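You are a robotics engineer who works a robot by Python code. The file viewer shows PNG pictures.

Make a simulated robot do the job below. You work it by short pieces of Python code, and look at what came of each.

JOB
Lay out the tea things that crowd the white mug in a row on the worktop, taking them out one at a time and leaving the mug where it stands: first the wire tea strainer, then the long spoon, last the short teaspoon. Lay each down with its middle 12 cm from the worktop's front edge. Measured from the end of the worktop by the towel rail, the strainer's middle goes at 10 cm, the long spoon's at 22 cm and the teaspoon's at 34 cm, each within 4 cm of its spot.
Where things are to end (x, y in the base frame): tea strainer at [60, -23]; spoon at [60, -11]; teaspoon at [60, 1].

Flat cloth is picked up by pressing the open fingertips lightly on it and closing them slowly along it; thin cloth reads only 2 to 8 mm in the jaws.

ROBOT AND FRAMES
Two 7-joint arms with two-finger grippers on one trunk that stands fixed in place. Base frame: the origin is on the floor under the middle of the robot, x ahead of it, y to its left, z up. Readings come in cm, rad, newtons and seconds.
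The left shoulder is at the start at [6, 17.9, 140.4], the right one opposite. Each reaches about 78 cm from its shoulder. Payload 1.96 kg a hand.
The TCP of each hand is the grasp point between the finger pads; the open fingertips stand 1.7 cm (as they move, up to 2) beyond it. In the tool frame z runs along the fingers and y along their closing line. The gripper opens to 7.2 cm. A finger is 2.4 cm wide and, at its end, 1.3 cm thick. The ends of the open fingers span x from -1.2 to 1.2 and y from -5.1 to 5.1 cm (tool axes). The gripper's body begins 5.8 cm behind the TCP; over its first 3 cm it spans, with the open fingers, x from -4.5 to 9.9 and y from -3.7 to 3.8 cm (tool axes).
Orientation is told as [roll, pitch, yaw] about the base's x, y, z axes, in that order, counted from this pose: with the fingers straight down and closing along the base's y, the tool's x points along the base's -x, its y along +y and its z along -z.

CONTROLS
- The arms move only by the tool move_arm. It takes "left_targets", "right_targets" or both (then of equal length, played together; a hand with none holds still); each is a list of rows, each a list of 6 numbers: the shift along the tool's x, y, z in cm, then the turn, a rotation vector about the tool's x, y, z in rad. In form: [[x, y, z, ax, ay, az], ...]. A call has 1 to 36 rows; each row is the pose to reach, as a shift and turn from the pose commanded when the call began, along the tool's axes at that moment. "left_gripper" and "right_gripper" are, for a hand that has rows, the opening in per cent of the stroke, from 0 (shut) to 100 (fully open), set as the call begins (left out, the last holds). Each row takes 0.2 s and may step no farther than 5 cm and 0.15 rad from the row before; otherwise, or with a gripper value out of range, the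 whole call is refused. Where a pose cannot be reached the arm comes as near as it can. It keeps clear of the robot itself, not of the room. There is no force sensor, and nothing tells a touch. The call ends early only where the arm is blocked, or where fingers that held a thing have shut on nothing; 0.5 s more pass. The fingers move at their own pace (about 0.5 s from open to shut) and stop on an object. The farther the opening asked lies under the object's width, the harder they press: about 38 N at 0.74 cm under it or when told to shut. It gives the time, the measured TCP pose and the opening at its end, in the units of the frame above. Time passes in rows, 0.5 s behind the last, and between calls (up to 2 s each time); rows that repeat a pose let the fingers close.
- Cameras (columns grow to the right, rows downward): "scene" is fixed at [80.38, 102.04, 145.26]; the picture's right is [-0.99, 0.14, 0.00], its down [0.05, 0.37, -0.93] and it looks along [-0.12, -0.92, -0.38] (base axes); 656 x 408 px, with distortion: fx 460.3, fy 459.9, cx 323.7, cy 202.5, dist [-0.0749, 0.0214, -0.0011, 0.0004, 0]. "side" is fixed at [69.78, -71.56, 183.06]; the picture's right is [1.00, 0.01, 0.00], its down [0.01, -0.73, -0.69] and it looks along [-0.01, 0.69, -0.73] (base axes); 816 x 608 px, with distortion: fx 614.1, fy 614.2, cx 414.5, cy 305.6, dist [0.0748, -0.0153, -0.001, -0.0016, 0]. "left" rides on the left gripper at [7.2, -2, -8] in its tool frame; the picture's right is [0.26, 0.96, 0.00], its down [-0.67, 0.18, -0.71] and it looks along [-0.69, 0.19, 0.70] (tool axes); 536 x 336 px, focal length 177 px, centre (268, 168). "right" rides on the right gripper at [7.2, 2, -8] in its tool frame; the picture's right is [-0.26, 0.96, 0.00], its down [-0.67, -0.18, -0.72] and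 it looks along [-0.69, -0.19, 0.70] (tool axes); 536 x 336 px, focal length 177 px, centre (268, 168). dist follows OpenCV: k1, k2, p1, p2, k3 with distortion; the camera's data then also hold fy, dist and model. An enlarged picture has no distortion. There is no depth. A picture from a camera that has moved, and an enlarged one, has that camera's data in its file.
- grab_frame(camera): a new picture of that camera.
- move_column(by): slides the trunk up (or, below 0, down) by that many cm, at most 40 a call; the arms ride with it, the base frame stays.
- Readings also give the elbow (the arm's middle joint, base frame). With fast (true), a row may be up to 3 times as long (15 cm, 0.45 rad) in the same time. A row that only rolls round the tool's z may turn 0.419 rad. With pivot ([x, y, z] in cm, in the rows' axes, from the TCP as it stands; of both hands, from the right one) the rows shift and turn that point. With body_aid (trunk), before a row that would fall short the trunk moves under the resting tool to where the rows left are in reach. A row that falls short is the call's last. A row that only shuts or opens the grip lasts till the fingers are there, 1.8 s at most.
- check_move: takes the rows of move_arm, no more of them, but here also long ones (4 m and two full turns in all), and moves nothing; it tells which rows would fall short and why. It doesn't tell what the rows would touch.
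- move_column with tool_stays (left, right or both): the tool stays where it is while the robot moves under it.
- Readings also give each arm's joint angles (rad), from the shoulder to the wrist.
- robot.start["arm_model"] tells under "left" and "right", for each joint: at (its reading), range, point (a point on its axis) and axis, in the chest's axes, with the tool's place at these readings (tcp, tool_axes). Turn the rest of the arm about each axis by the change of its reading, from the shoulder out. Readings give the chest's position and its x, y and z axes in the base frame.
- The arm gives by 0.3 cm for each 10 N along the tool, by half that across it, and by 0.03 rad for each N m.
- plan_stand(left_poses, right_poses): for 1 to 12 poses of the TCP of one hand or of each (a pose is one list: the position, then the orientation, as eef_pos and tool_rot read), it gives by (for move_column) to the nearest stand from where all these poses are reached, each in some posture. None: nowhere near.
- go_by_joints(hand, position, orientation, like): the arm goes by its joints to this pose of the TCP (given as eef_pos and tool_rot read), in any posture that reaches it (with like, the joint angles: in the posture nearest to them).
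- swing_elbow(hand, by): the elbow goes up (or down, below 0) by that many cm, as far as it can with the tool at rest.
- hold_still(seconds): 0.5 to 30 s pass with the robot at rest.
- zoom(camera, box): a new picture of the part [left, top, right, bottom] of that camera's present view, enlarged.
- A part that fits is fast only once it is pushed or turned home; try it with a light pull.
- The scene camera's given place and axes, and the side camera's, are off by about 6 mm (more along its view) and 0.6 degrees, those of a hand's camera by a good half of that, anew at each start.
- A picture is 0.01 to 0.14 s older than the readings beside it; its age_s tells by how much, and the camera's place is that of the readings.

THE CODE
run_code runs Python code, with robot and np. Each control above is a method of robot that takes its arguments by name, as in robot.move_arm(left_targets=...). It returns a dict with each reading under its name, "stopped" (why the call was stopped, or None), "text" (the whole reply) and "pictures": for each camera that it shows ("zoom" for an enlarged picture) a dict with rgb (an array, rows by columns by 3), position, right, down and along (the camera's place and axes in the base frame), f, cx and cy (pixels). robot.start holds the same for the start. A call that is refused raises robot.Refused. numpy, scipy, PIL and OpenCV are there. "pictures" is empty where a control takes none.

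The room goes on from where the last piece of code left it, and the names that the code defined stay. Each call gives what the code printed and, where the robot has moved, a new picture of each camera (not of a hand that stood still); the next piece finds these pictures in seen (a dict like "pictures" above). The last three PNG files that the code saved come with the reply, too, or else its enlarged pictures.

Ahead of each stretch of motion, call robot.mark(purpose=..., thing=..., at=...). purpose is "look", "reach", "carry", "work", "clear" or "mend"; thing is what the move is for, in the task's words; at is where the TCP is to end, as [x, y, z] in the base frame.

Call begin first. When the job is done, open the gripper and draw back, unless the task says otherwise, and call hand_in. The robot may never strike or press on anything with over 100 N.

Request:
begin()

```text
The code runs in /workdir/runs/start0.
t: 0.0
left_eef_pos: [37.44, 14.57, 125.4]
left_tool_rot: [0.001, 0.0, 0.0]
left_gripper_width: 7.2
left_joint angles: [-0.119, 0.202, -0.016, 2.243, 0.005, 0.695, 0.099]
left_elbow: [14.91, 17.08, 166.07]
right_eef_pos: [38.17, -13.1, 132.57]
right_tool_rot: [0.001, 0.002, 0.001]
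right_gripper_width: 7.17
right_joint angles: [0.271, 0.059, 0.429, 2.145, -0.031, 0.941, 0.176]
right_elbow: [10.96, -17.69, 167.25]
trunk travel left (down, up): [-94.9, 4.1]
chest position: [0.2, 0.09, 140.25]
chest axes: [[1.0, 0.0004, -0.0013], [-0.0004, 1.0, 0.0], [0.0013, 0.0, 1.0]]
at 0 s; pictures: scene, right, left, side
```

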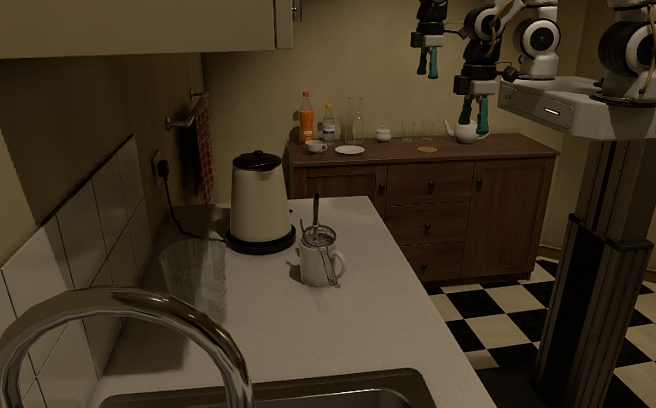

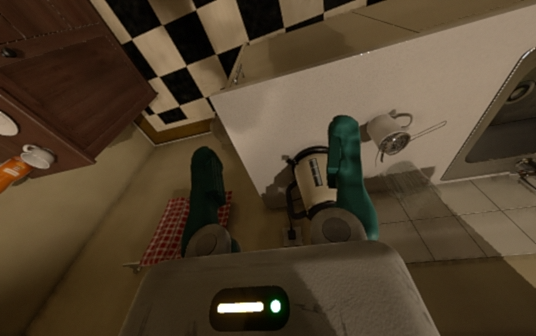

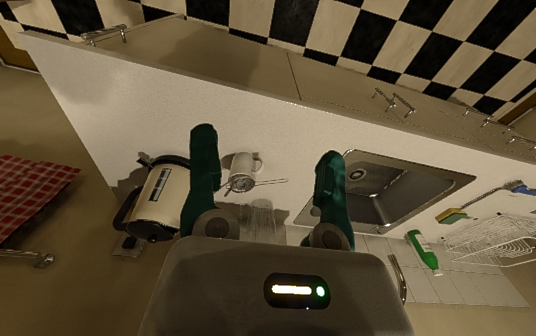

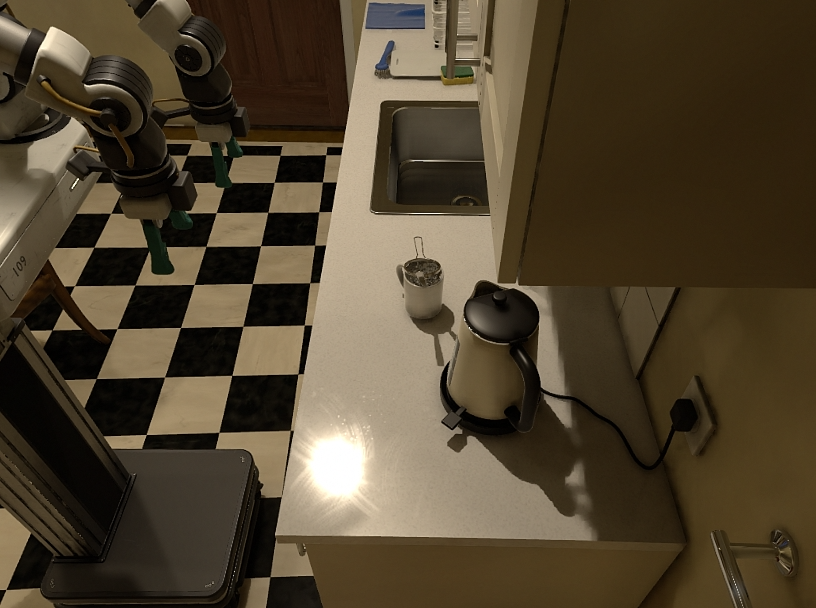

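```python
from PIL import Image
import cv2
print(robot.start.keys())
print(robot.start["arm_model"])
for k,v in robot.start["pictures"].items():
    print(k,{a:b for a,b in v.items() if a!='rgb'})
z1=robot.zoom(camera="scene",box=[270,180,380,300])
z2=robot.zoom(camera="side",box=[370,225,480,335])
for z in (z1,z2):
    p=z['pictures']['zoom'];print(p['rgb'].shape,{a:b for a,b in p.items() if a!='rgb'})
```

```text
dict_keys(['stopped', 'text', 't', 'left_eef_pos', 'left_tool_rot', 'left_gripper_width', 'left_joint angles', 'left_elbow', 'right_eef_pos', 'right_tool_rot', 'right_gripper_width', 'right_joint angles', 'right_elbow', 'trunk travel left (down, up)', 'chest position', 'chest axes', 'pictures', 'arm_model'])
{'left': {'at': [-0.11868, 0.20316, -0.01571, 2.24345, 0.00489, 0.69447, 0.10001], 'range': [[-2.25147, 2.25147], [-0.31416, 2.70526], [-2.56563, 2.56563], [0.03491, 2.56563], [-2.86234, 2.86234], [-2.00713, 0.95993], [-3.00197, 3.00197]], 'point': [[5.83, 17.86, -9.95], [5.82, 17.86, 0.05], [7.43, 17.66, 7.98], [14.56, 16.86, 25.8], [23.59, 15.95, 20.33], [37.18, 14.59, 4.0], [37.19, 14.59, -3.0]], 'axis': [[-0.0013, 0.0, 1.0], [0.1184, 0.993, 0.0002], [-0.199, 0.0239, -0.9797], [0.1031, 0.9947, 0.0033], [-0.6382, 0.0636, 0.7672], [0.0994, 0.995, 0.0002], [-0.0019, 0.0, 1.0]], 'slides': [False, False, False, False, False, False, False], 'tcp': [37.21, 14.59, -14.8], 'tool_axes': [[-1.0, -0.0005, -0.0019], [-0.0005, 1.0, 0.0], [0.0019, 0.0, -1.0]]}, 'right': {'at': [0.27018, 0.06004, 0.42953, 2.14588, -0.03194, 0.94143, 0.17663], 'range': [[-2.25147, 2.25147], [-0.31416, 2.70526], [-2.56563, 2.56563], [0.03491, 2.56563], [-2.86234, 2.86234], [-2.00713, 0.95993], [-3.00197, 3.00197]], 'point': [[5.83, -17.85, -9.95], [5.82, -17.85, 0.05], [6.28, -17.98, 8.13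], [10.75, -17.74, 26.81], [20.75, -16.06, 23.72], [37.71, -13.03, 11.21], [37.72, -13.04, 4.21]], 'axis': [[0.0013, 0.0, -1.0], [0.2668, 0.9637, 0.0003], [0.0566, -0.016, 0.9983], [-0.158, 0.9871, 0.0248], [0.7965, 0.1423, -0.5877], [-0.1766, 0.9843, -0.0011], [0.0013, -0.0009, -1.0]], 'slides': [False, False, False, False, False, False, False], 'tcp': [37.73, -13.05, -7.59], 'tool_axes': [[-1.0, -0.0009, -0.0013], [-0.0009, 1.0, -0.0009], [0.0013, -0.0009, -1.0]]}}
scene {'position': array([ 80.38, 102.04, 145.26]), 'right': array([-0.9908,  0.135 ,  0.    ]), 'down': array([ 0.051 ,  0.3746, -0.9258]), 'along': array([-0.125 , -0.9173, -0.378 ]), 'f': 460.3, 'cx': 323.7, 'cy': 202.5, 'fy': 459.9, 'dist': array([-0.0749,  0.0214, -0.0011,  0.0004,  0.    ]), 'model': 'radial', 'age_s': 0.09}
right {'position': array([ 31.02, -11.1 , 140.81]), 'right': array([ 0.2617,  0.9651, -0.0018]), 'down': array([ 0.6758, -0.182 ,  0.7142]), 'along': array([ 0.689 , -0.1881, -0.6999]), 'f': 176.9, 'cx': 268.0, 'cy': 168.0, 'age_s': 0.019}
left {'position': array([ 30.38,  12.71, 133.42]), 'right': array([-0.2625,  0.9649, -0.0018]), 'down': array([0.6745, 0.1848, 0.7148]), 'along': array([ 0.69  ,  0.1865, -0.6993]), 'f': 176.9, 'cx': 268.0, 'cy': 168.0, 'age_s': 0.021}
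side {'position': array([ 69.78, -71.56, 183.06]), 'right': array([0.9999, 0.0123, 0.    ]), 'down': array([ 0.009 , -0.7264, -0.6872]), 'along': array([-0.0085,  0.6872, -0.7264]), 'f': 614.1, 'cx': 414.5, 'cy': 305.6, 'fy': 614.2, 'dist': array([ 0.0748, -0.0153, -0.001 , -0.0016,  0.    ]), 'model': 'radial', 'age_s': 0.041}
(412, 656, 3) {'position': array([ 80.38, 102.04, 145.26]), 'right': array([-0.9908,  0.135 ,  0.    ]), 'down': array([ 0.051 ,  0.3746, -0.9258]), 'along': array([-0.125 , -0.9173, -0.378 ]), 'f': 1569.7, 'cx': 323.4, 'cy': 76.8, 'age_s': 0.09}
(606, 816, 3) {'position': array([ 69.78, -71.56, 183.06]), 'right': array([0.9999, 0.0123, 0.    ]), 'down': array([ 0.009 , -0.7264, -0.6872]), 'along': array([-0.0085,  0.6872, -0.7264]), 'f': 3386.3, 'cx': 350.0, 'cy': 443.4, 'age_s': 0.041}
at 0 s; pictures: 002_zoom.png, 003_zoom.png
```

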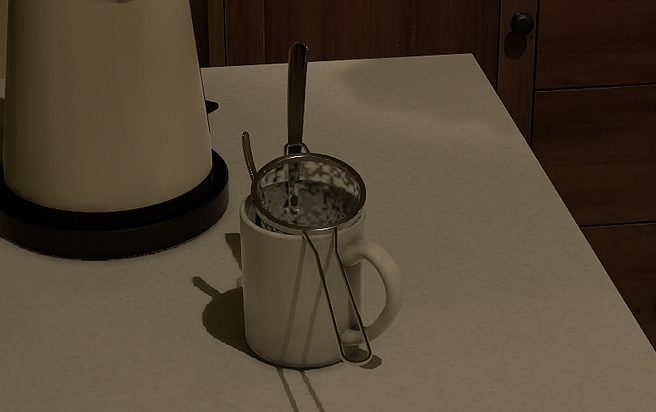

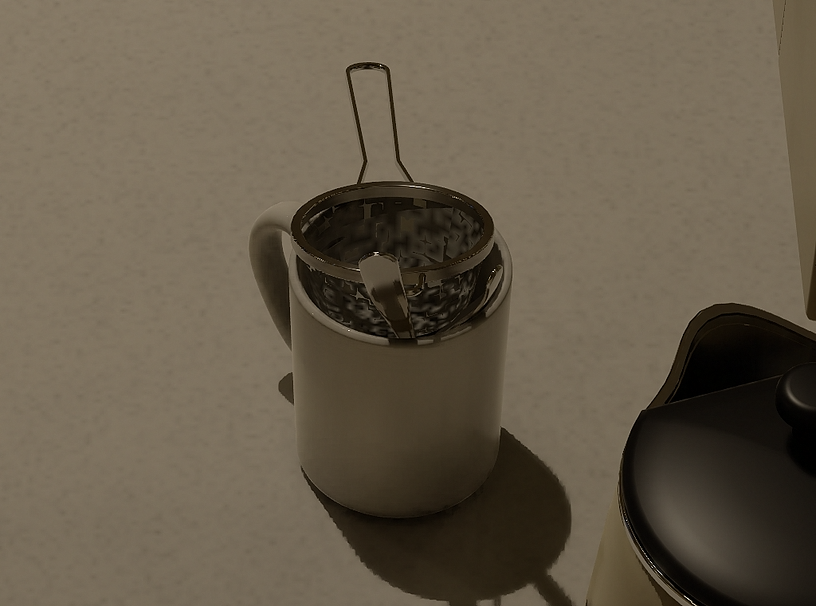

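```python
def bright(rgb,g=0.55):
    a=rgb.astype(float)/255
    a=a/ max(np.percentile(a,99.8),1e-3)
    return (np.clip(a,0,1)**g*255).astype(np.uint8)
Z={}
def zm(name,cam,box,g=0.6,up=1):
    p=robot.zoom(camera=cam,box=box)['pictures']['zoom']
    Z[name]=p
    im=Image.fromarray(bright(p['rgb'],g))
    if up!=1: im=im.resize((im.width*up,im.height*up),Image.LANCZOS)
    im.save(name+'.png')
    print(name,p['rgb'].shape,p['f'],p['cx'],p['cy'],p['position'])
    return p
zm('sc1','scene',[265,187,375,255],up=2)
zm('l1','left',[212,140,302,205],up=2)
zm('r1','right',[358,102,452,172],up=2)
```

```text
sc1 (412, 656, 3) 2738.4 350.3 95.3 [ 80.38 102.04 145.26]
l1 (336, 536, 3) 914.5 324.9 144.7 [ 30.38  12.71 133.42]
r1 (336, 536, 3) 849.2 -389.6 316.8 [ 31.02 -11.1  140.81]
at 0 s; pictures: sc1.png, l1.png, r1.png
```

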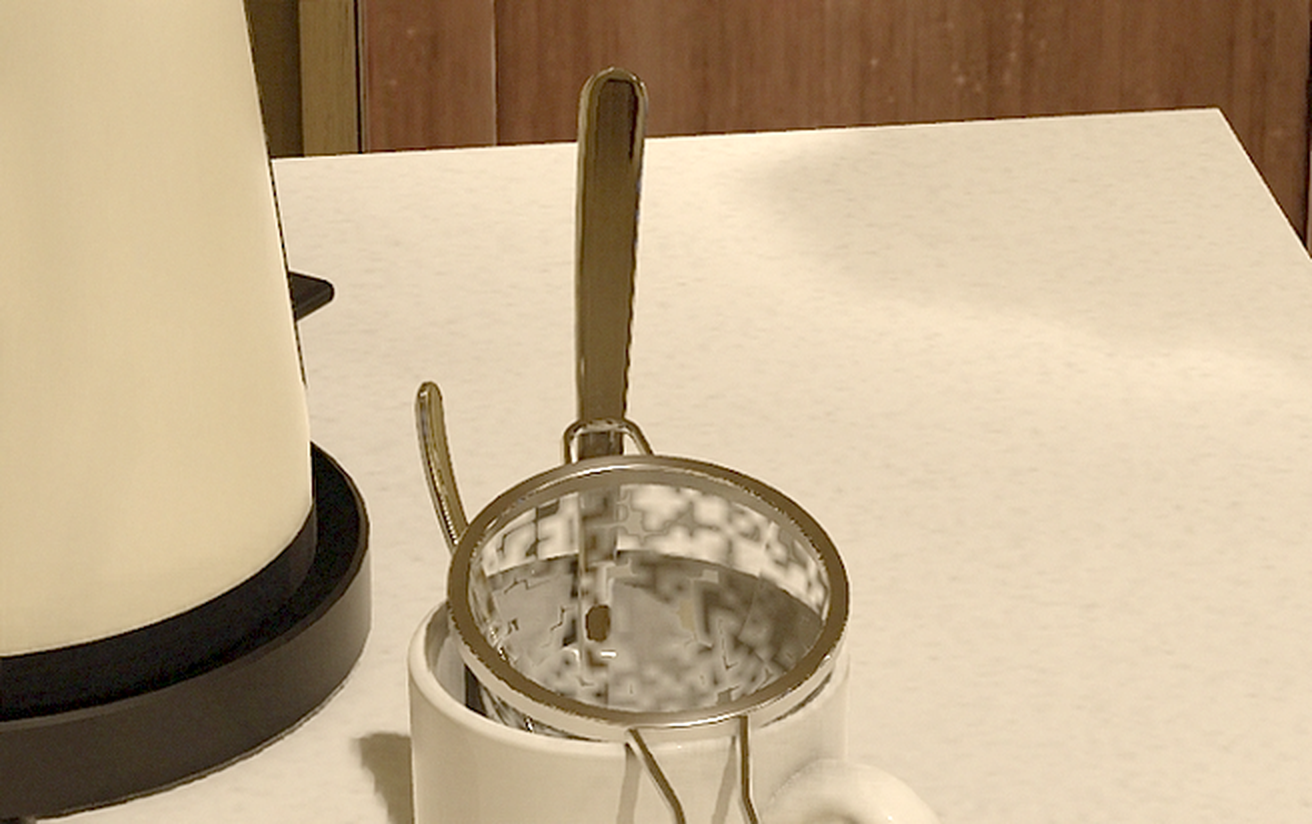

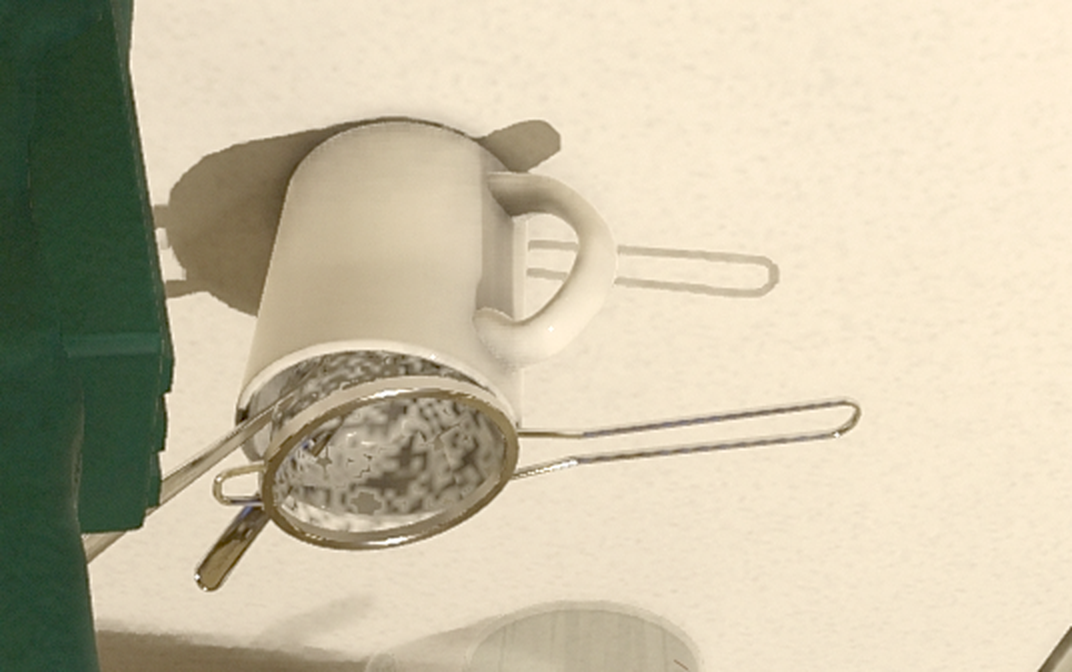

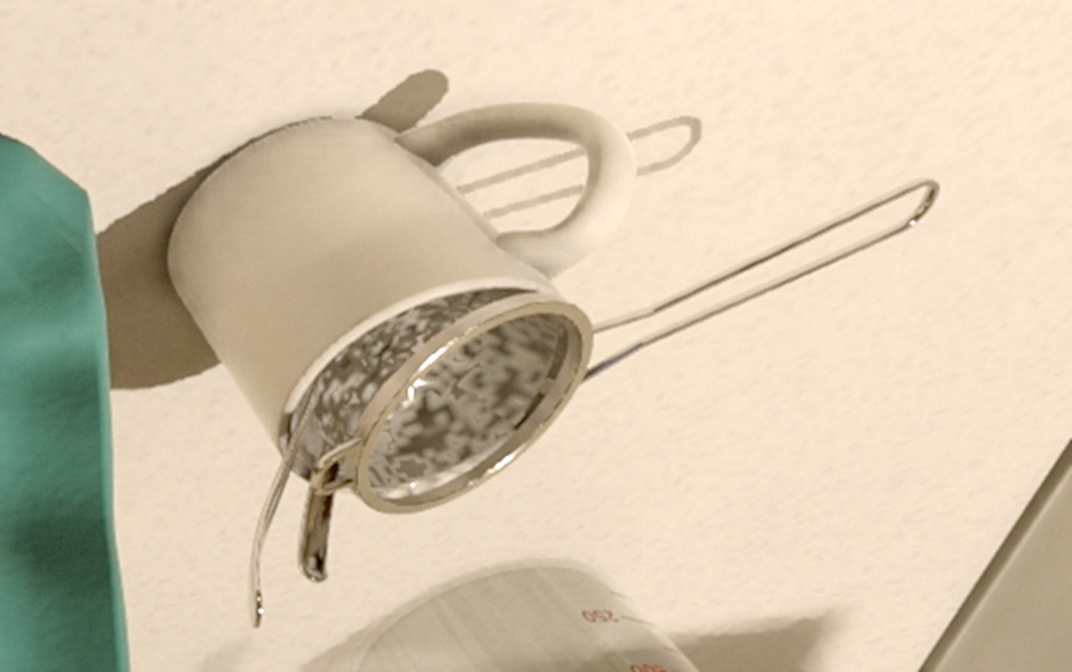

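```python
zm('sc2','scene',[265,226,375,294],up=2)
zm('sd1','side',[355,228,491,330],up=2)
```

```text
sc2 (412, 656, 3) 2732.0 350.0 -137.2 [ 80.38 102.04 145.26]
sd1 (606, 816, 3) 3651.7 357.1 460.3 [ 69.78 -71.56 183.06]
at 0 s; pictures: sc2.png, sd1.png
```

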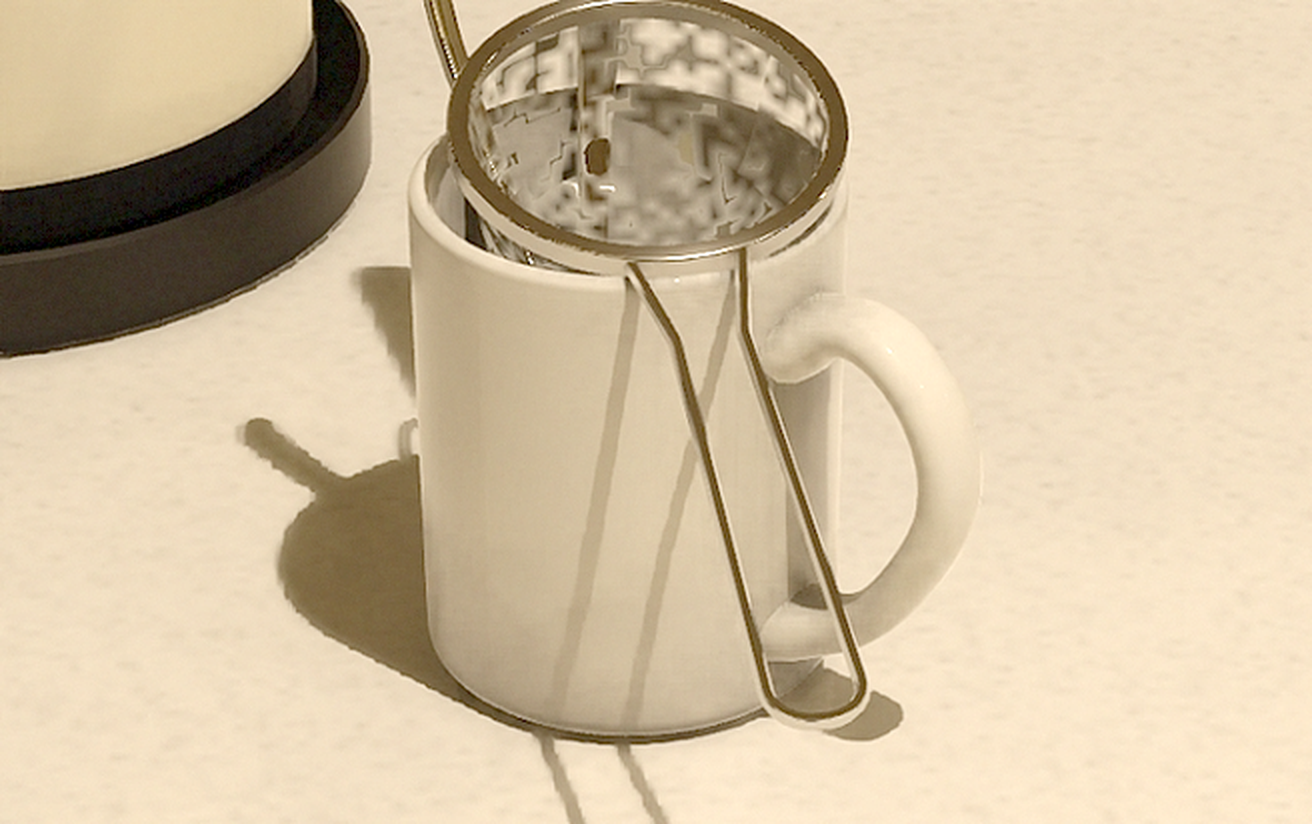

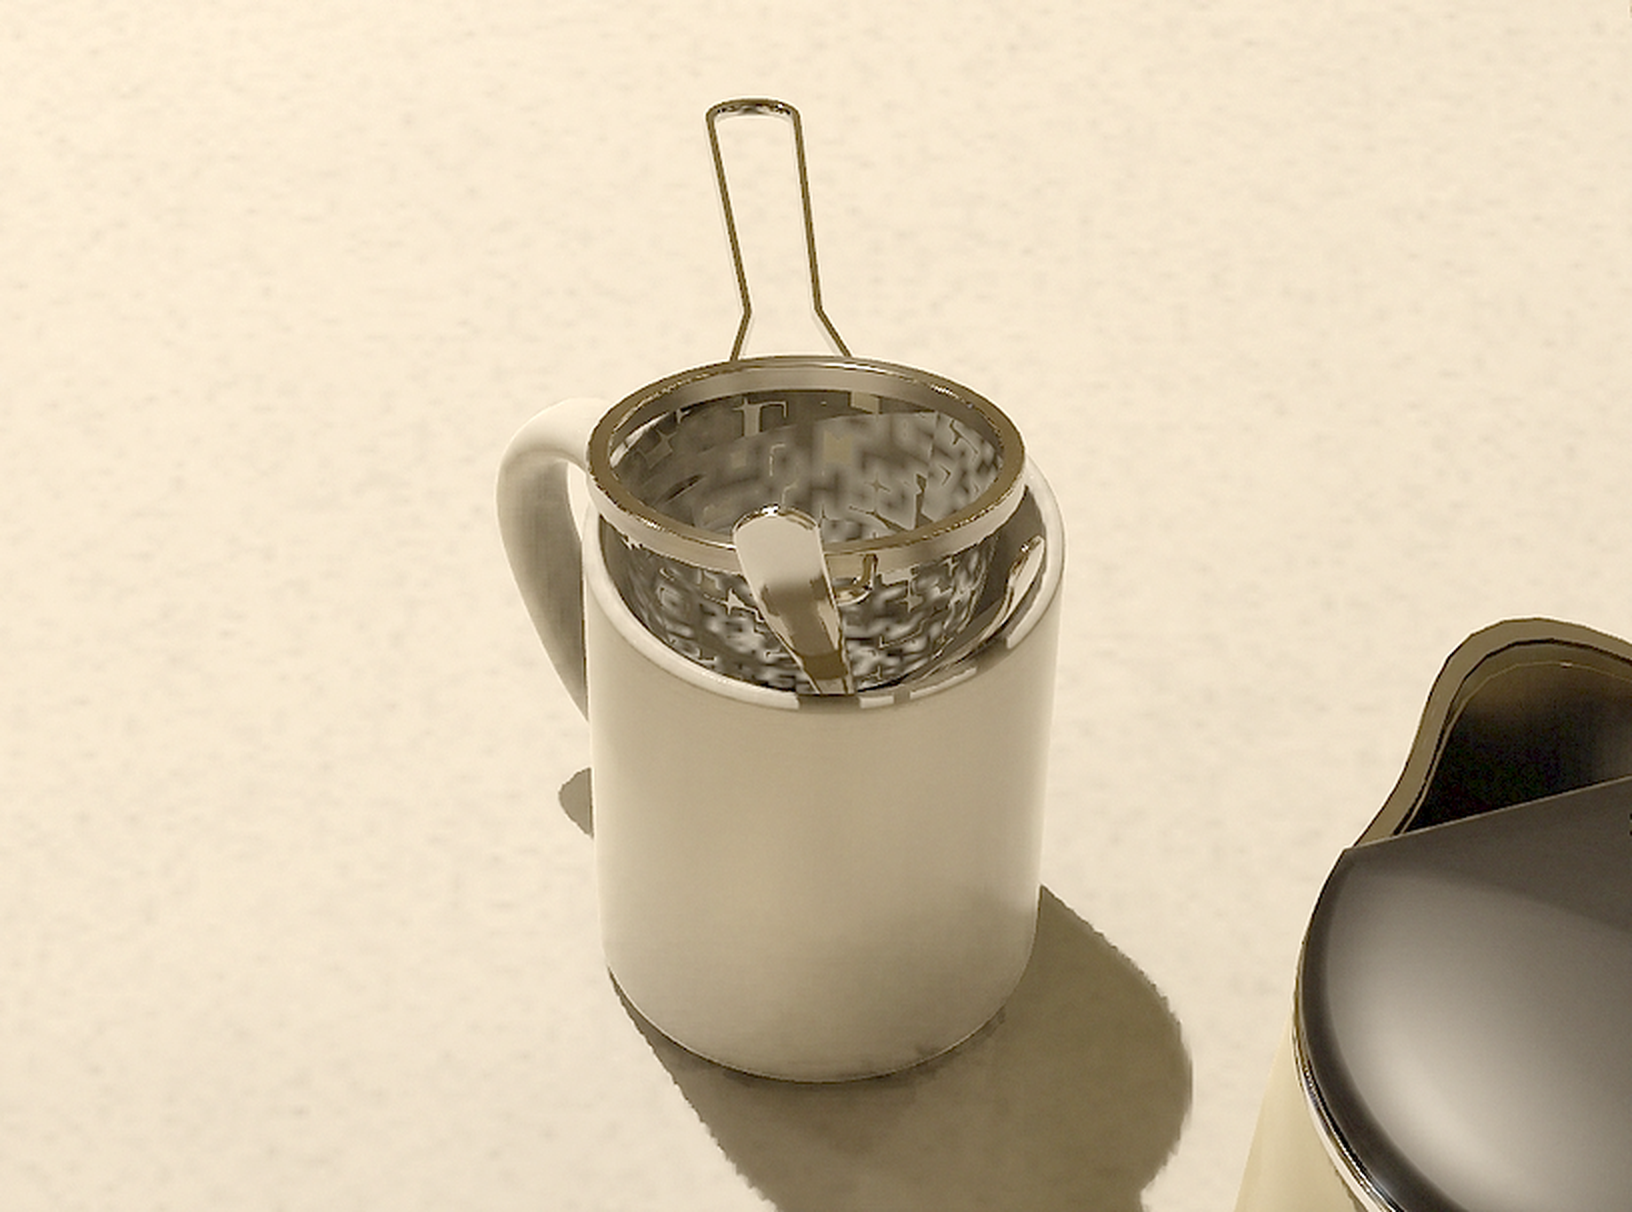

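```python
from scipy.spatial.transform import Rotation as Rot
from scipy.optimize import least_squares
def ray(p,uv,up=1):
    u,v=(uv[0]+0.5)/up-0.5,(uv[1]+0.5)/up-0.5
    if 'dist' in p:
        K=np.array([[p['f'],0,p['cx']],[0,p['fy'],p['cy']],[0,0,1]])
        x,y=cv2.undistortPoints(np.array([[[u,v]]],float),K,np.array(p['dist']))[0,0]
    else:
        x,y=(u-p['cx'])/p['f'],(v-p['cy'])/p['f']
    d=x*np.array(p['right'])+y*np.array(p['down'])+np.array(p['along'])
    return np.array(p['position'],float),d/np.linalg.norm(d)
def proj(p,X,up=1):
    d=np.array(X,float)-p['position']
    x,y,z=d@p['right'],d@p['down'],d@p['along']
    x,y=x/z,y/z
    fy=p['f']
    if 'dist' in p:
        k1,k2,p1,p2,k3=p['dist'];r2=x*x+y*y
        s=1+k1*r2+k2*r2**2
        x,y=x*s+2*p1*x*y+p2*(r2+2*x*x),y*s+p1*(r2+2*y*y)+2*p2*x*y
        fy=p['fy']
    return np.stack([(p['f']*x+p['cx']+0.5)*up-0.5,(fy*y+p['cy']+0.5)*up-0.5],-1)
def tri(obs,up=2):
    A=np.zeros((3,3));b=np.zeros(3);rs=[]
    for n,uv in obs.items():
        o,d=ray(Z[n],uv,up);M=np.eye(3)-np.outer(d,d);A+=M;b+=M@o;rs.append((o,M))
    X=np.linalg.solve(A,b)
    return X.round(2),[round(float(np.linalg.norm(M@(X-o))),2) for o,M in rs]
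def onz(p,uv,z,up=1):
    o,d=ray(p,uv,up);return o+d*(z-o[2])/d[2]
OBS={'htip':{'sc2':(818,722),'sd1':(753,105),'l1':(857,417),'r1':(930,203)},
'kinkN':{'sc2':(744,335),'sd1':(748,315),'l1':(580,436),'r1':(653,313)},
'kinkF':{'sc2':(677,342),'sd1':(819,311),'l1':(578,462),'r1':(643,344)},
'spoon':{'sc1':(613,68),'sd1':(775,510),'r1':(258,626)},
'tea':{'sc1':(428,382),'sd1':(1037,538),'l1':(204,590),'r1':(316,581)},
'loop':{'sc1':(600,423),'l1':(216,487),'r1':(315,478)}}
for k,o in OBS.items(): print(k,*tri(o))
zm('sd2','side',[240,470,410,596],up=1)
zm('l2','left',[0,10,135,94],up=2)
zm('r2','right',[180,55,300,130],up=2)
```

```text
htip [68.88 29.23 98.04] [0.33, 0.37, 0.25, 0.13]
kinkN [ 68.88  20.9  100.48] [0.33, 0.35, 0.24, 0.15]
kinkF [ 70.06  21.04 100.46] [0.36, 0.38, 0.3, 0.2]
spoon [ 69.42   7.18 108.76] [0.31, 0.28, 0.05]
tea [ 73.45  11.42 104.3 ] [0.43, 0.37, 0.38, 0.29]
loop [ 70.02  11.3  103.35] [0.13, 0.35, 0.35]
sd2 (606, 816, 3) 2978.9 836.2 -786.0 [ 69.78 -71.56 183.06]
l2 (336, 536, 3) 702.4 1064.1 628.6 [ 30.38  12.71 133.42]
r2 (336, 536, 3) 790.2 393.1 505.2 [ 31.02 -11.1  140.81]
at 0 s; pictures: sd2.png, l2.png, r2.png
```

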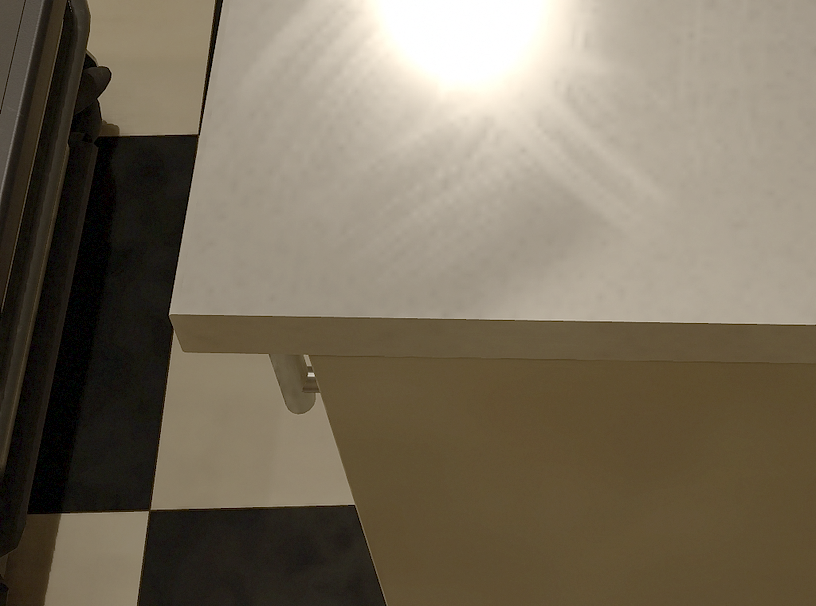

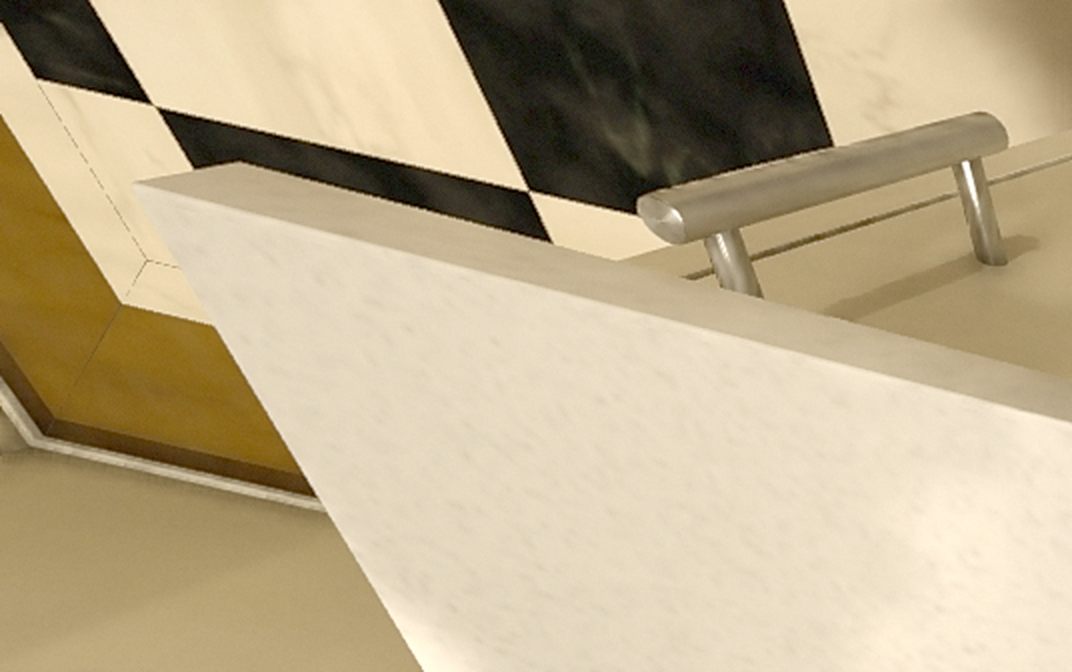

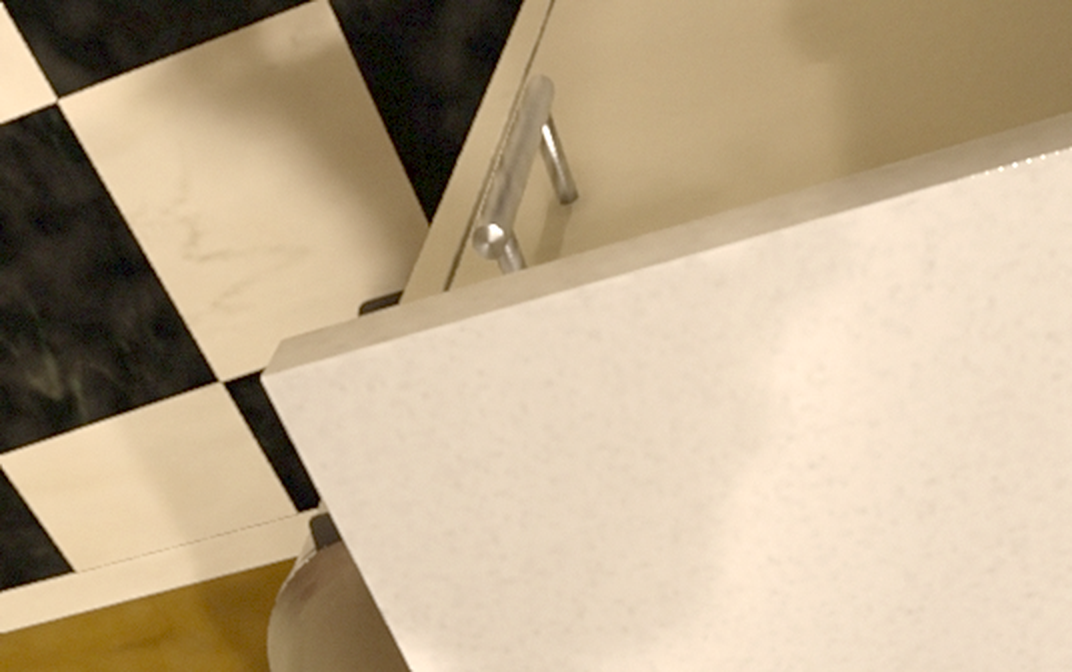

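```python
OBS['corner']={'sd2':(169.5*2+0.5,314*2+0.5),'l2':(134,184),'r2':(262,376),'sc1':(1219,108)}
print(tri(OBS['corner']))
OBS['shtip']={'l1':(776,273),'r1':(697,133)}
print(tri(OBS['shtip']))
OBS['shmug']={'l1':(558,135),'r1':(443,76),'sc2':(898,728)}
print(tri(OBS['shmug']))
for c in ['scene','side','left','right']:
    p=robot.start['pictures'][c];Z[c+'0']=p
    im=Image.fromarray(bright(p['rgb'],0.6));im.resize((im.width*2,im.height*2),Image.LANCZOS).save(c+'0.png') if c!='right' else None
```

```text
(array([ 48.21, -32.59,  91.32]), [0.14, 0.82, 0.7, 0.31])
(array([70.86, 27.98, 90.31]), [0.12, 0.12])
(array([65.69, 19.15, 91.48]), [0.38, 0.36, 0.19])
at 0 s; pictures: scene0.png, side0.png, left0.png
```

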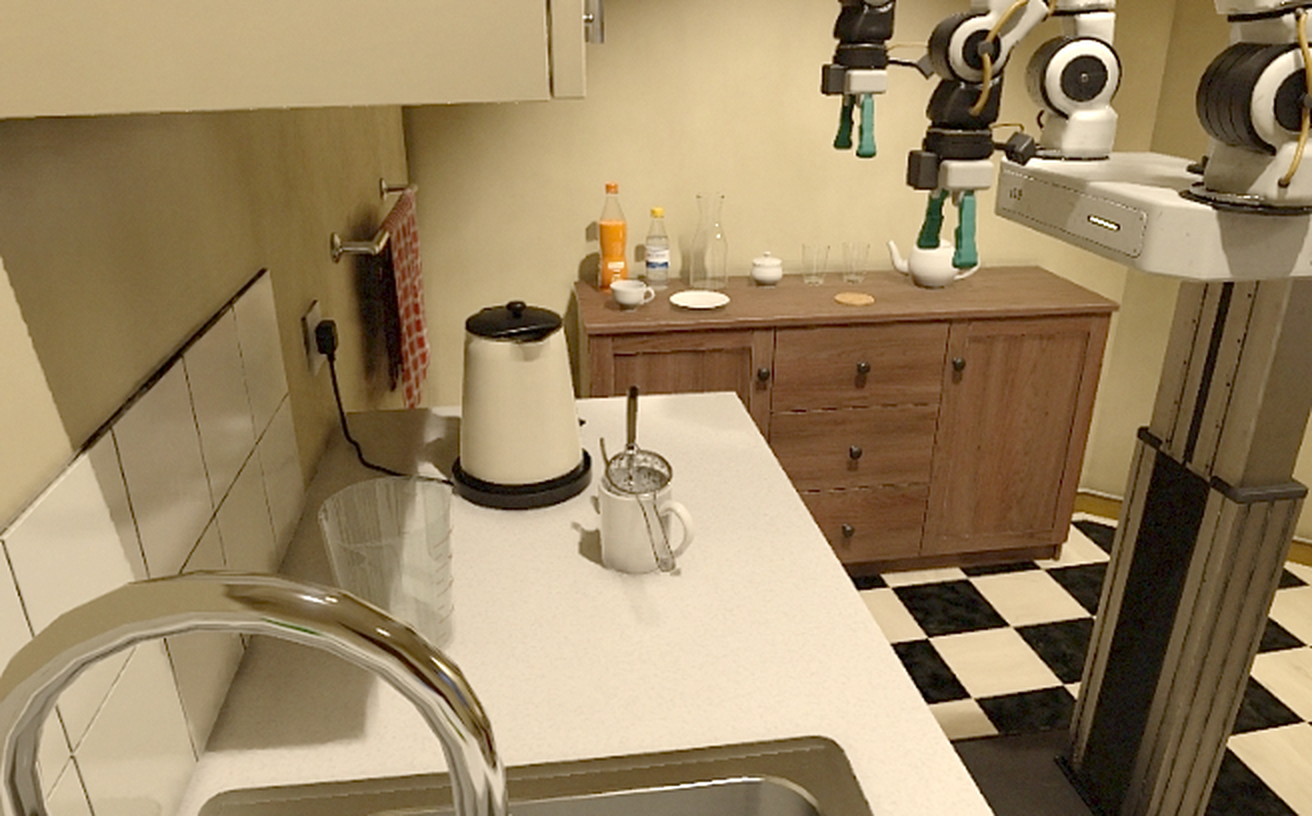

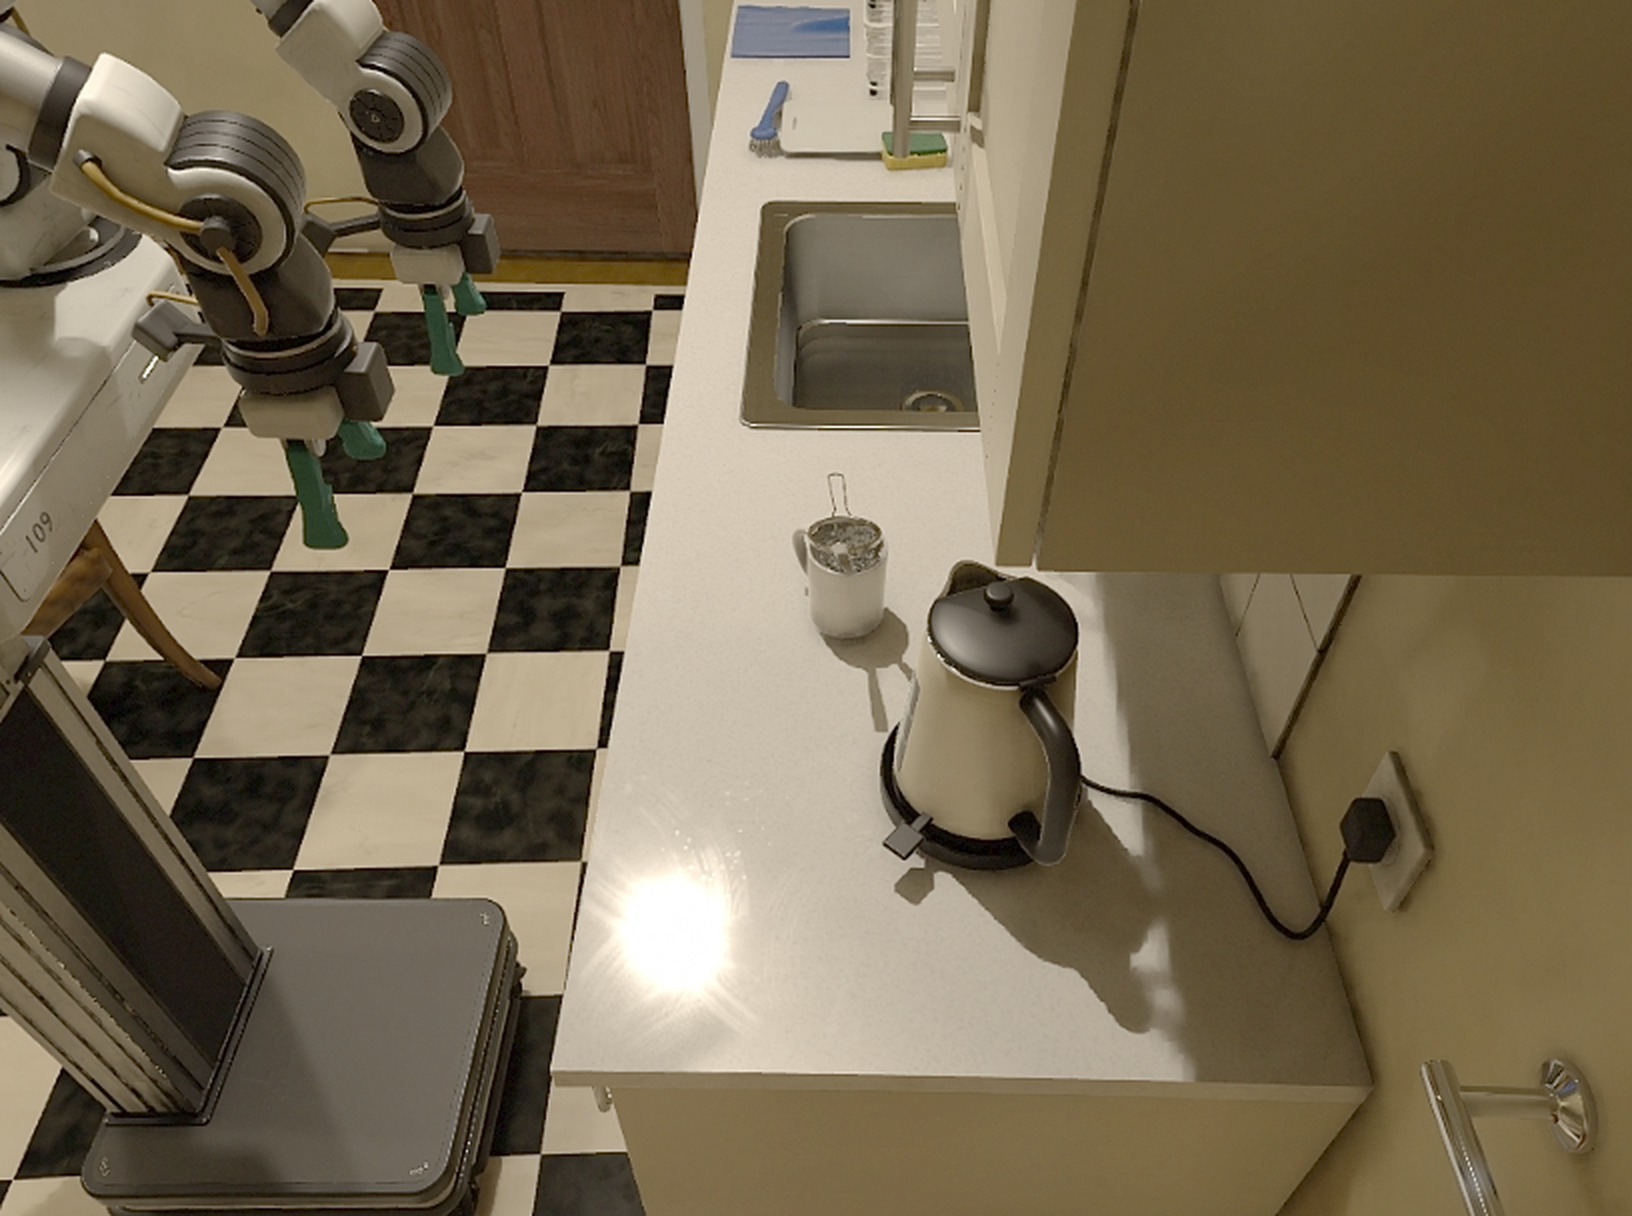

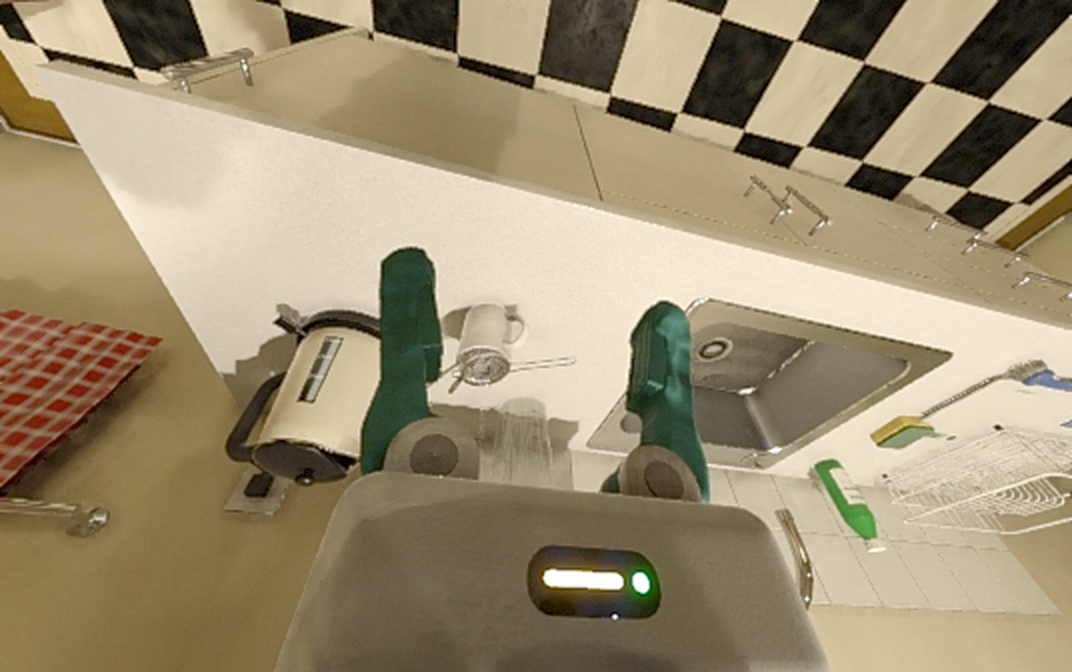

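```python
OBS['knob']={'scene0':(516,305),'side0':(999,594),'left0':(304,479)}
OBS['switch']={'scene0':(585,422),'side0':(884,840),'left0':(281,317)}
print('knob',tri(OBS['knob']),'switch',tri(OBS['switch']))
print('kettle base left',onz(Z['side0'],(881,775),93,2))
print('cupboard corner',tri({'side0':(999,565),'scene0':(403,106)}))
AM=robot.start['arm_model']
def fk(q,side='left',full=False):
    m=AM[side];R=np.eye(3);t=np.zeros(3);pts=[]
    for i in range(7):
        ax=np.array(m['axis'][i]);ax=ax/np.linalg.norm(ax);p=np.array(m['point'][i])
        pts.append(R@p+t)
        Ri=Rot.from_rotvec(ax*(q[i]-m['at'][i])).as_matrix()
        t=R@(p-Ri@p)+t;R=R@Ri
    P=R@np.array(m['tcp'])+t;T=R@np.array(m['tool_axes']).T
    return (P,T,np.array(pts)) if full else (P,T)
R0=np.diag([-1.,1,-1])
def rpy2R(r): return Rot.from_euler('xyz',r).as_matrix()@R0
def R2rpy(R): return Rot.from_matrix(R@R0.T).as_euler('xyz')
def ik(P,R,cz,q0,side='left',margin=0.04,w=0.02):
    m=AM[side];lo=np.array(m['range'])[:,0]+margin;hi=np.array(m['range'])[:,1]-margin
    lo[3]=0.3
    c=np.array([0.2,0.05,cz])
    def f(q):
        p,T=fk(q,side)
        return np.r_[p+c-P,30*Rot.from_matrix(T@R.T).as_rotvec(),w*(q-q0)]
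    s=least_squares(f,np.clip(q0,lo+1e-3,hi-1e-3),bounds=(lo,hi))
    return s.x,np.linalg.norm(s.fun[:6])
for e in [0.04,0.24,0.4,0.5,0.6,0.7,0.8]:
    P,T,pts=fk([0,1.4,0,e,0,0.9,0],full=True);print(e,np.linalg.norm(pts[5]-pts[1]).round(2))
def frame(z,y):
    z=np.array(z,float);z/=np.linalg.norm(z);y=np.array(y,float);y=y-z*(y@z);y/=np.linalg.norm(y)
    return np.c_[np.cross(y,z),y,z]
a_s=np.array([0.06,-0.957,0.283]);a_s/=np.linalg.norm(a_s)
w_s=np.cross([0,0,1],a_s);w_s/=np.linalg.norm(w_s);n_s=np.cross(a_s,w_s)
print(w_s,n_s)
def graspR(a,w,n,lean,mis):
    # a: toward bowl; n: upper face normal; lean toward bowl; mis: roll about a
    d=-n*np.cos(mis)+w*np.sin(mis); c=w*np.cos(mis)+n*np.sin(mis)
    return frame(d*np.cos(lean)+a*np.sin(lean),c)
tip=np.array([68.88,29.23,98.04])
for s in (6.5,):
  for lean in (0,10,20,30):
    for mis in (15,18,21,24,27,30):
        R=graspR(a_s,w_s,n_s,np.radians(lean),np.radians(mis))
        P=tip+a_s*s-R[:,2]*0.7
        r=robot.plan_stand(left_poses=[list(P)+list(R2rpy(R))])
        print(s,lean,mis,r['text'][:150].replace('\n',' | '))
```

```text
knob (array([ 81.93,  -4.57, 114.82]), [0.37, 0.34, 0.31]) switch (array([ 73.57, -14.37,  95.28]), [0.32, 0.3, 0.36])
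kettle base left [73.59197475 -6.44004144 93.        ]
cupboard corner (array([ 86.72, -19.33, 134.91]), [8.01, 8.01])
0.04 58.42
0.24 58.71
0.4 58.52
0.5 58.21
0.6 57.75
0.7 57.15
0.8 56.41
[ 0.99804039  0.06257306 -0.        ] [-0.01771227  0.2825107   0.95910061]
6.5 0 15 by: None
6.5 0 18 by: None
6.5 0 21 by: None
6.5 0 24 by: None
6.5 0 27 by: -20.0
6.5 0 30 by: -20.0
6.5 10 15 by: None
6.5 10 18 by: None
6.5 10 21 by: None
6.5 10 24 by: None
6.5 10 27 by: -20.0
6.5 10 30 by: -20.0
6.5 20 15 by: None
6.5 20 18 by: None
6.5 20 21 by: None
6.5 20 24 by: None
6.5 20 27 by: None
6.5 20 30 by: -30.0
6.5 30 15 by: None
6.5 30 18 by: None
6.5 30 21 by: None
6.5 30 24 by: None
6.5 30 27 by: None
6.5 30 30 by: None
at 0 s; pictures: scene, side
```

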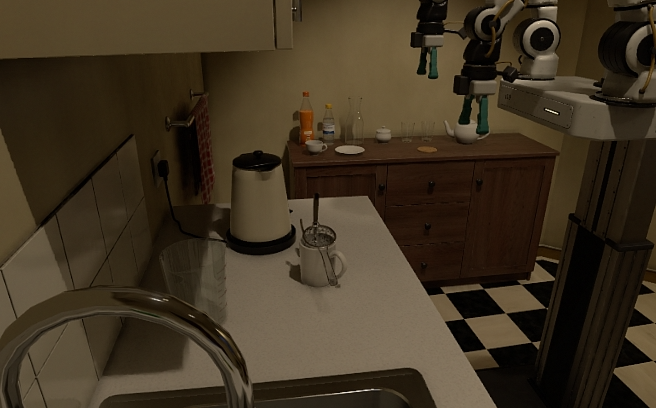

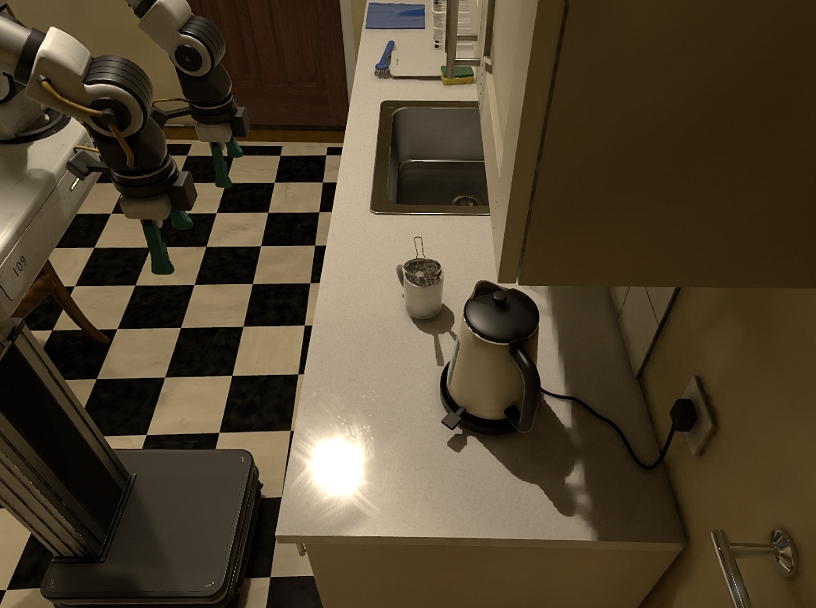

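```python
S=dict(robot.start)
CMD={h:(np.array(S[h+'_eef_pos'],float),rpy2R(S[h+'_tool_rot'])) for h in ('left','right')}
def row(h,P,R):
    P0,Rr=CMD[h]
    return [float(v) for v in np.r_[Rr.T@(np.array(P)-P0),Rot.from_matrix(Rr.T@R).as_rotvec()]]
q0=np.array([0,1.4,0,0.6,0,0.8,-1.5])
for lean in (0,10,20):
  for mis in (16,18,20,22,24):
    R=graspR(a_s,w_s,n_s,np.radians(lean),np.radians(mis));P=tip+a_s*6.5-R[:,2]*0.7
    out=[]
    for cz in (116,120,124,128):
        q,e=ik(P,R,cz,q0);out.append((round(e,2),round(q[3],2),round(q[5],2)))
    print(lean,mis,[tuple(map(float,o)) for o in out])
# what the controller says for the same arm pose, shifted up by the trunk's offset
for mis in (18,20,22,24,26):
  for cz in (120,124):
    R=graspR(a_s,w_s,n_s,np.radians(5),np.radians(mis));P=tip+a_s*6.5-R[:,2]*0.7+[0,0,140.25-cz]
    print(mis,cz,robot.check_move(left_targets=[row('left',P,R)])['text'])
```

```text
0 16 [(1.95, 0.81, 0.92), (1.29, 0.71, 0.92), (0.91, 0.6, 0.92), (0.88, 0.47, 0.92)]
0 18 [(1.14, 0.78, 0.92), (0.5, 0.68, 0.92), (0.17, 0.56, 0.92), (0.22, 0.42, 0.92)]
0 20 [(0.33, 0.75, 0.92), (0.0, 0.69, 0.89), (0.0, 0.64, 0.85), (0.0, 0.53, 0.84)]
0 22 [(0.0, 0.79, 0.88), (0.0, 0.78, 0.81), (0.0, 0.74, 0.77), (0.0, 0.64, 0.75)]
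0 24 [(0.0, 0.86, 0.81), (0.0, 0.86, 0.74), (0.0, 0.81, 0.69), (0.0, 0.73, 0.67)]
10 16 [(2.55, 0.83, 0.92), (1.98, 0.74, 0.92), (1.68, 0.64, 0.92), (1.7, 0.52, 0.92)]
10 18 [(1.76, 0.8, 0.92), (1.22, 0.71, 0.92), (0.96, 0.6, 0.92), (1.03, 0.48, 0.92)]
10 20 [(0.97, 0.78, 0.92), (0.46, 0.68, 0.92), (0.25, 0.57, 0.92), (0.39, 0.44, 0.92)]
10 22 [(0.2, 0.75, 0.92), (0.0, 0.7, 0.9), (0.0, 0.63, 0.87), (0.0, 0.48, 0.88)]
10 24 [(0.0, 0.8, 0.87), (0.0, 0.78, 0.82), (0.0, 0.72, 0.79), (0.0, 0.6, 0.79)]
20 16 [(3.52, 0.85, 0.92), (3.08, 0.78, 0.92), (2.88, 0.69, 0.92), (2.97, 0.58, 0.92)]
20 18 [(2.78, 0.83, 0.92), (2.36, 0.75, 0.92), (2.2, 0.66, 0.92), (2.34, 0.55, 0.92)]
20 20 [(2.04, 0.81, 0.92), (1.65, 0.73, 0.92), (1.53, 0.63, 0.92), (1.72, 0.52, 0.92)]
20 22 [(1.31, 0.79, 0.92), (0.96, 0.7, 0.92), (0.88, 0.6, 0.92), (1.12, 0.49, 0.92)]
20 24 [(0.59, 0.76, 0.92), (0.27, 0.67, 0.92), (0.24, 0.57, 0.92), (0.55, 0.45, 0.92)]
18 120 left hand would fall short: row 1 (row 1: joint 6 at its end (1 is at the shoulder); short by 0.5 cm and 0.017 rad; another posture of the arm reaches the last pose; with body_aid the robot looks for a place from which the rows are in reach)
18 124 every row is in reach
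20 120 every row is in reach
20 124 every row is in reach
22 120 every row is in reach
22 124 every row is in reach
24 120 every row is in reach
24 124 every row is in reach
26 120 every row is in reach
26 124 every row is in reach
at 0 s; pictures: scene, side
```

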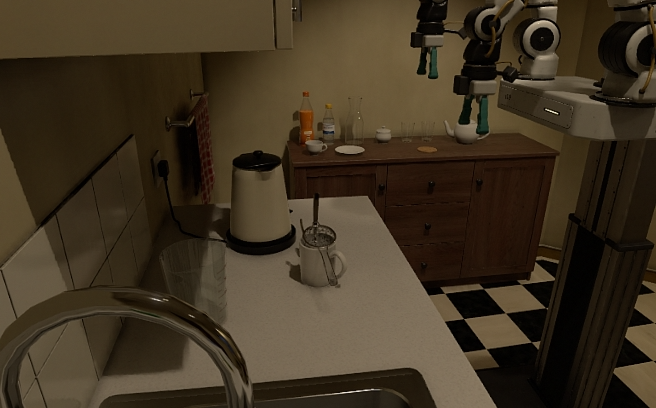

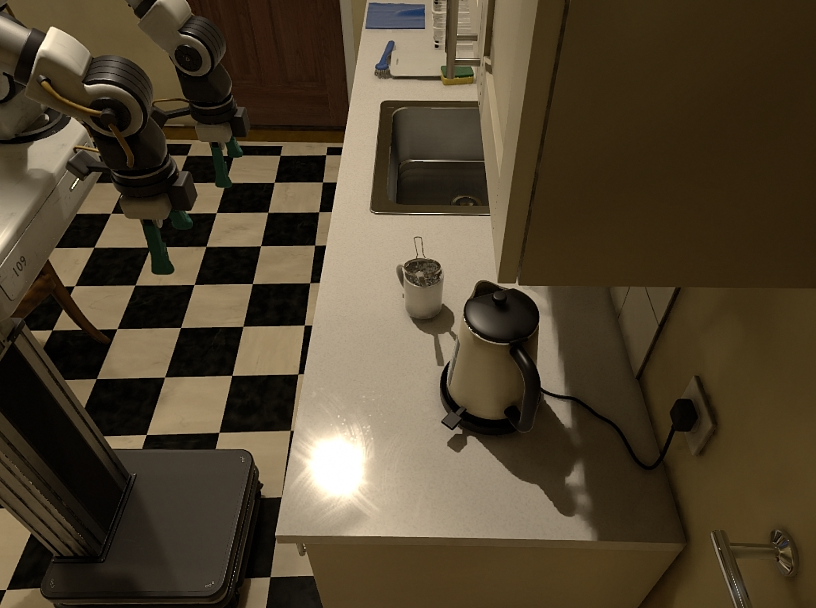

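```python
zm('g1','side',[50,130,230,285],up=1)
zm('g2','left',[160,110,380,260],g=0.45,up=2)
zm('g3','scene',[430,50,540,140],up=2)
```

```text
g1 (606, 816, 3) 2427.5 1469.4 684.3 [ 69.78 -71.56 183.06]
g2 (336, 536, 3) 396.3 263.5 129.9 [ 30.38  12.71 133.42]
g3 (412, 656, 3) 2035.4 -397.1 689.3 [ 80.38 102.04 145.26]
at 0 s; pictures: g1.png, g2.png, g3.png
```

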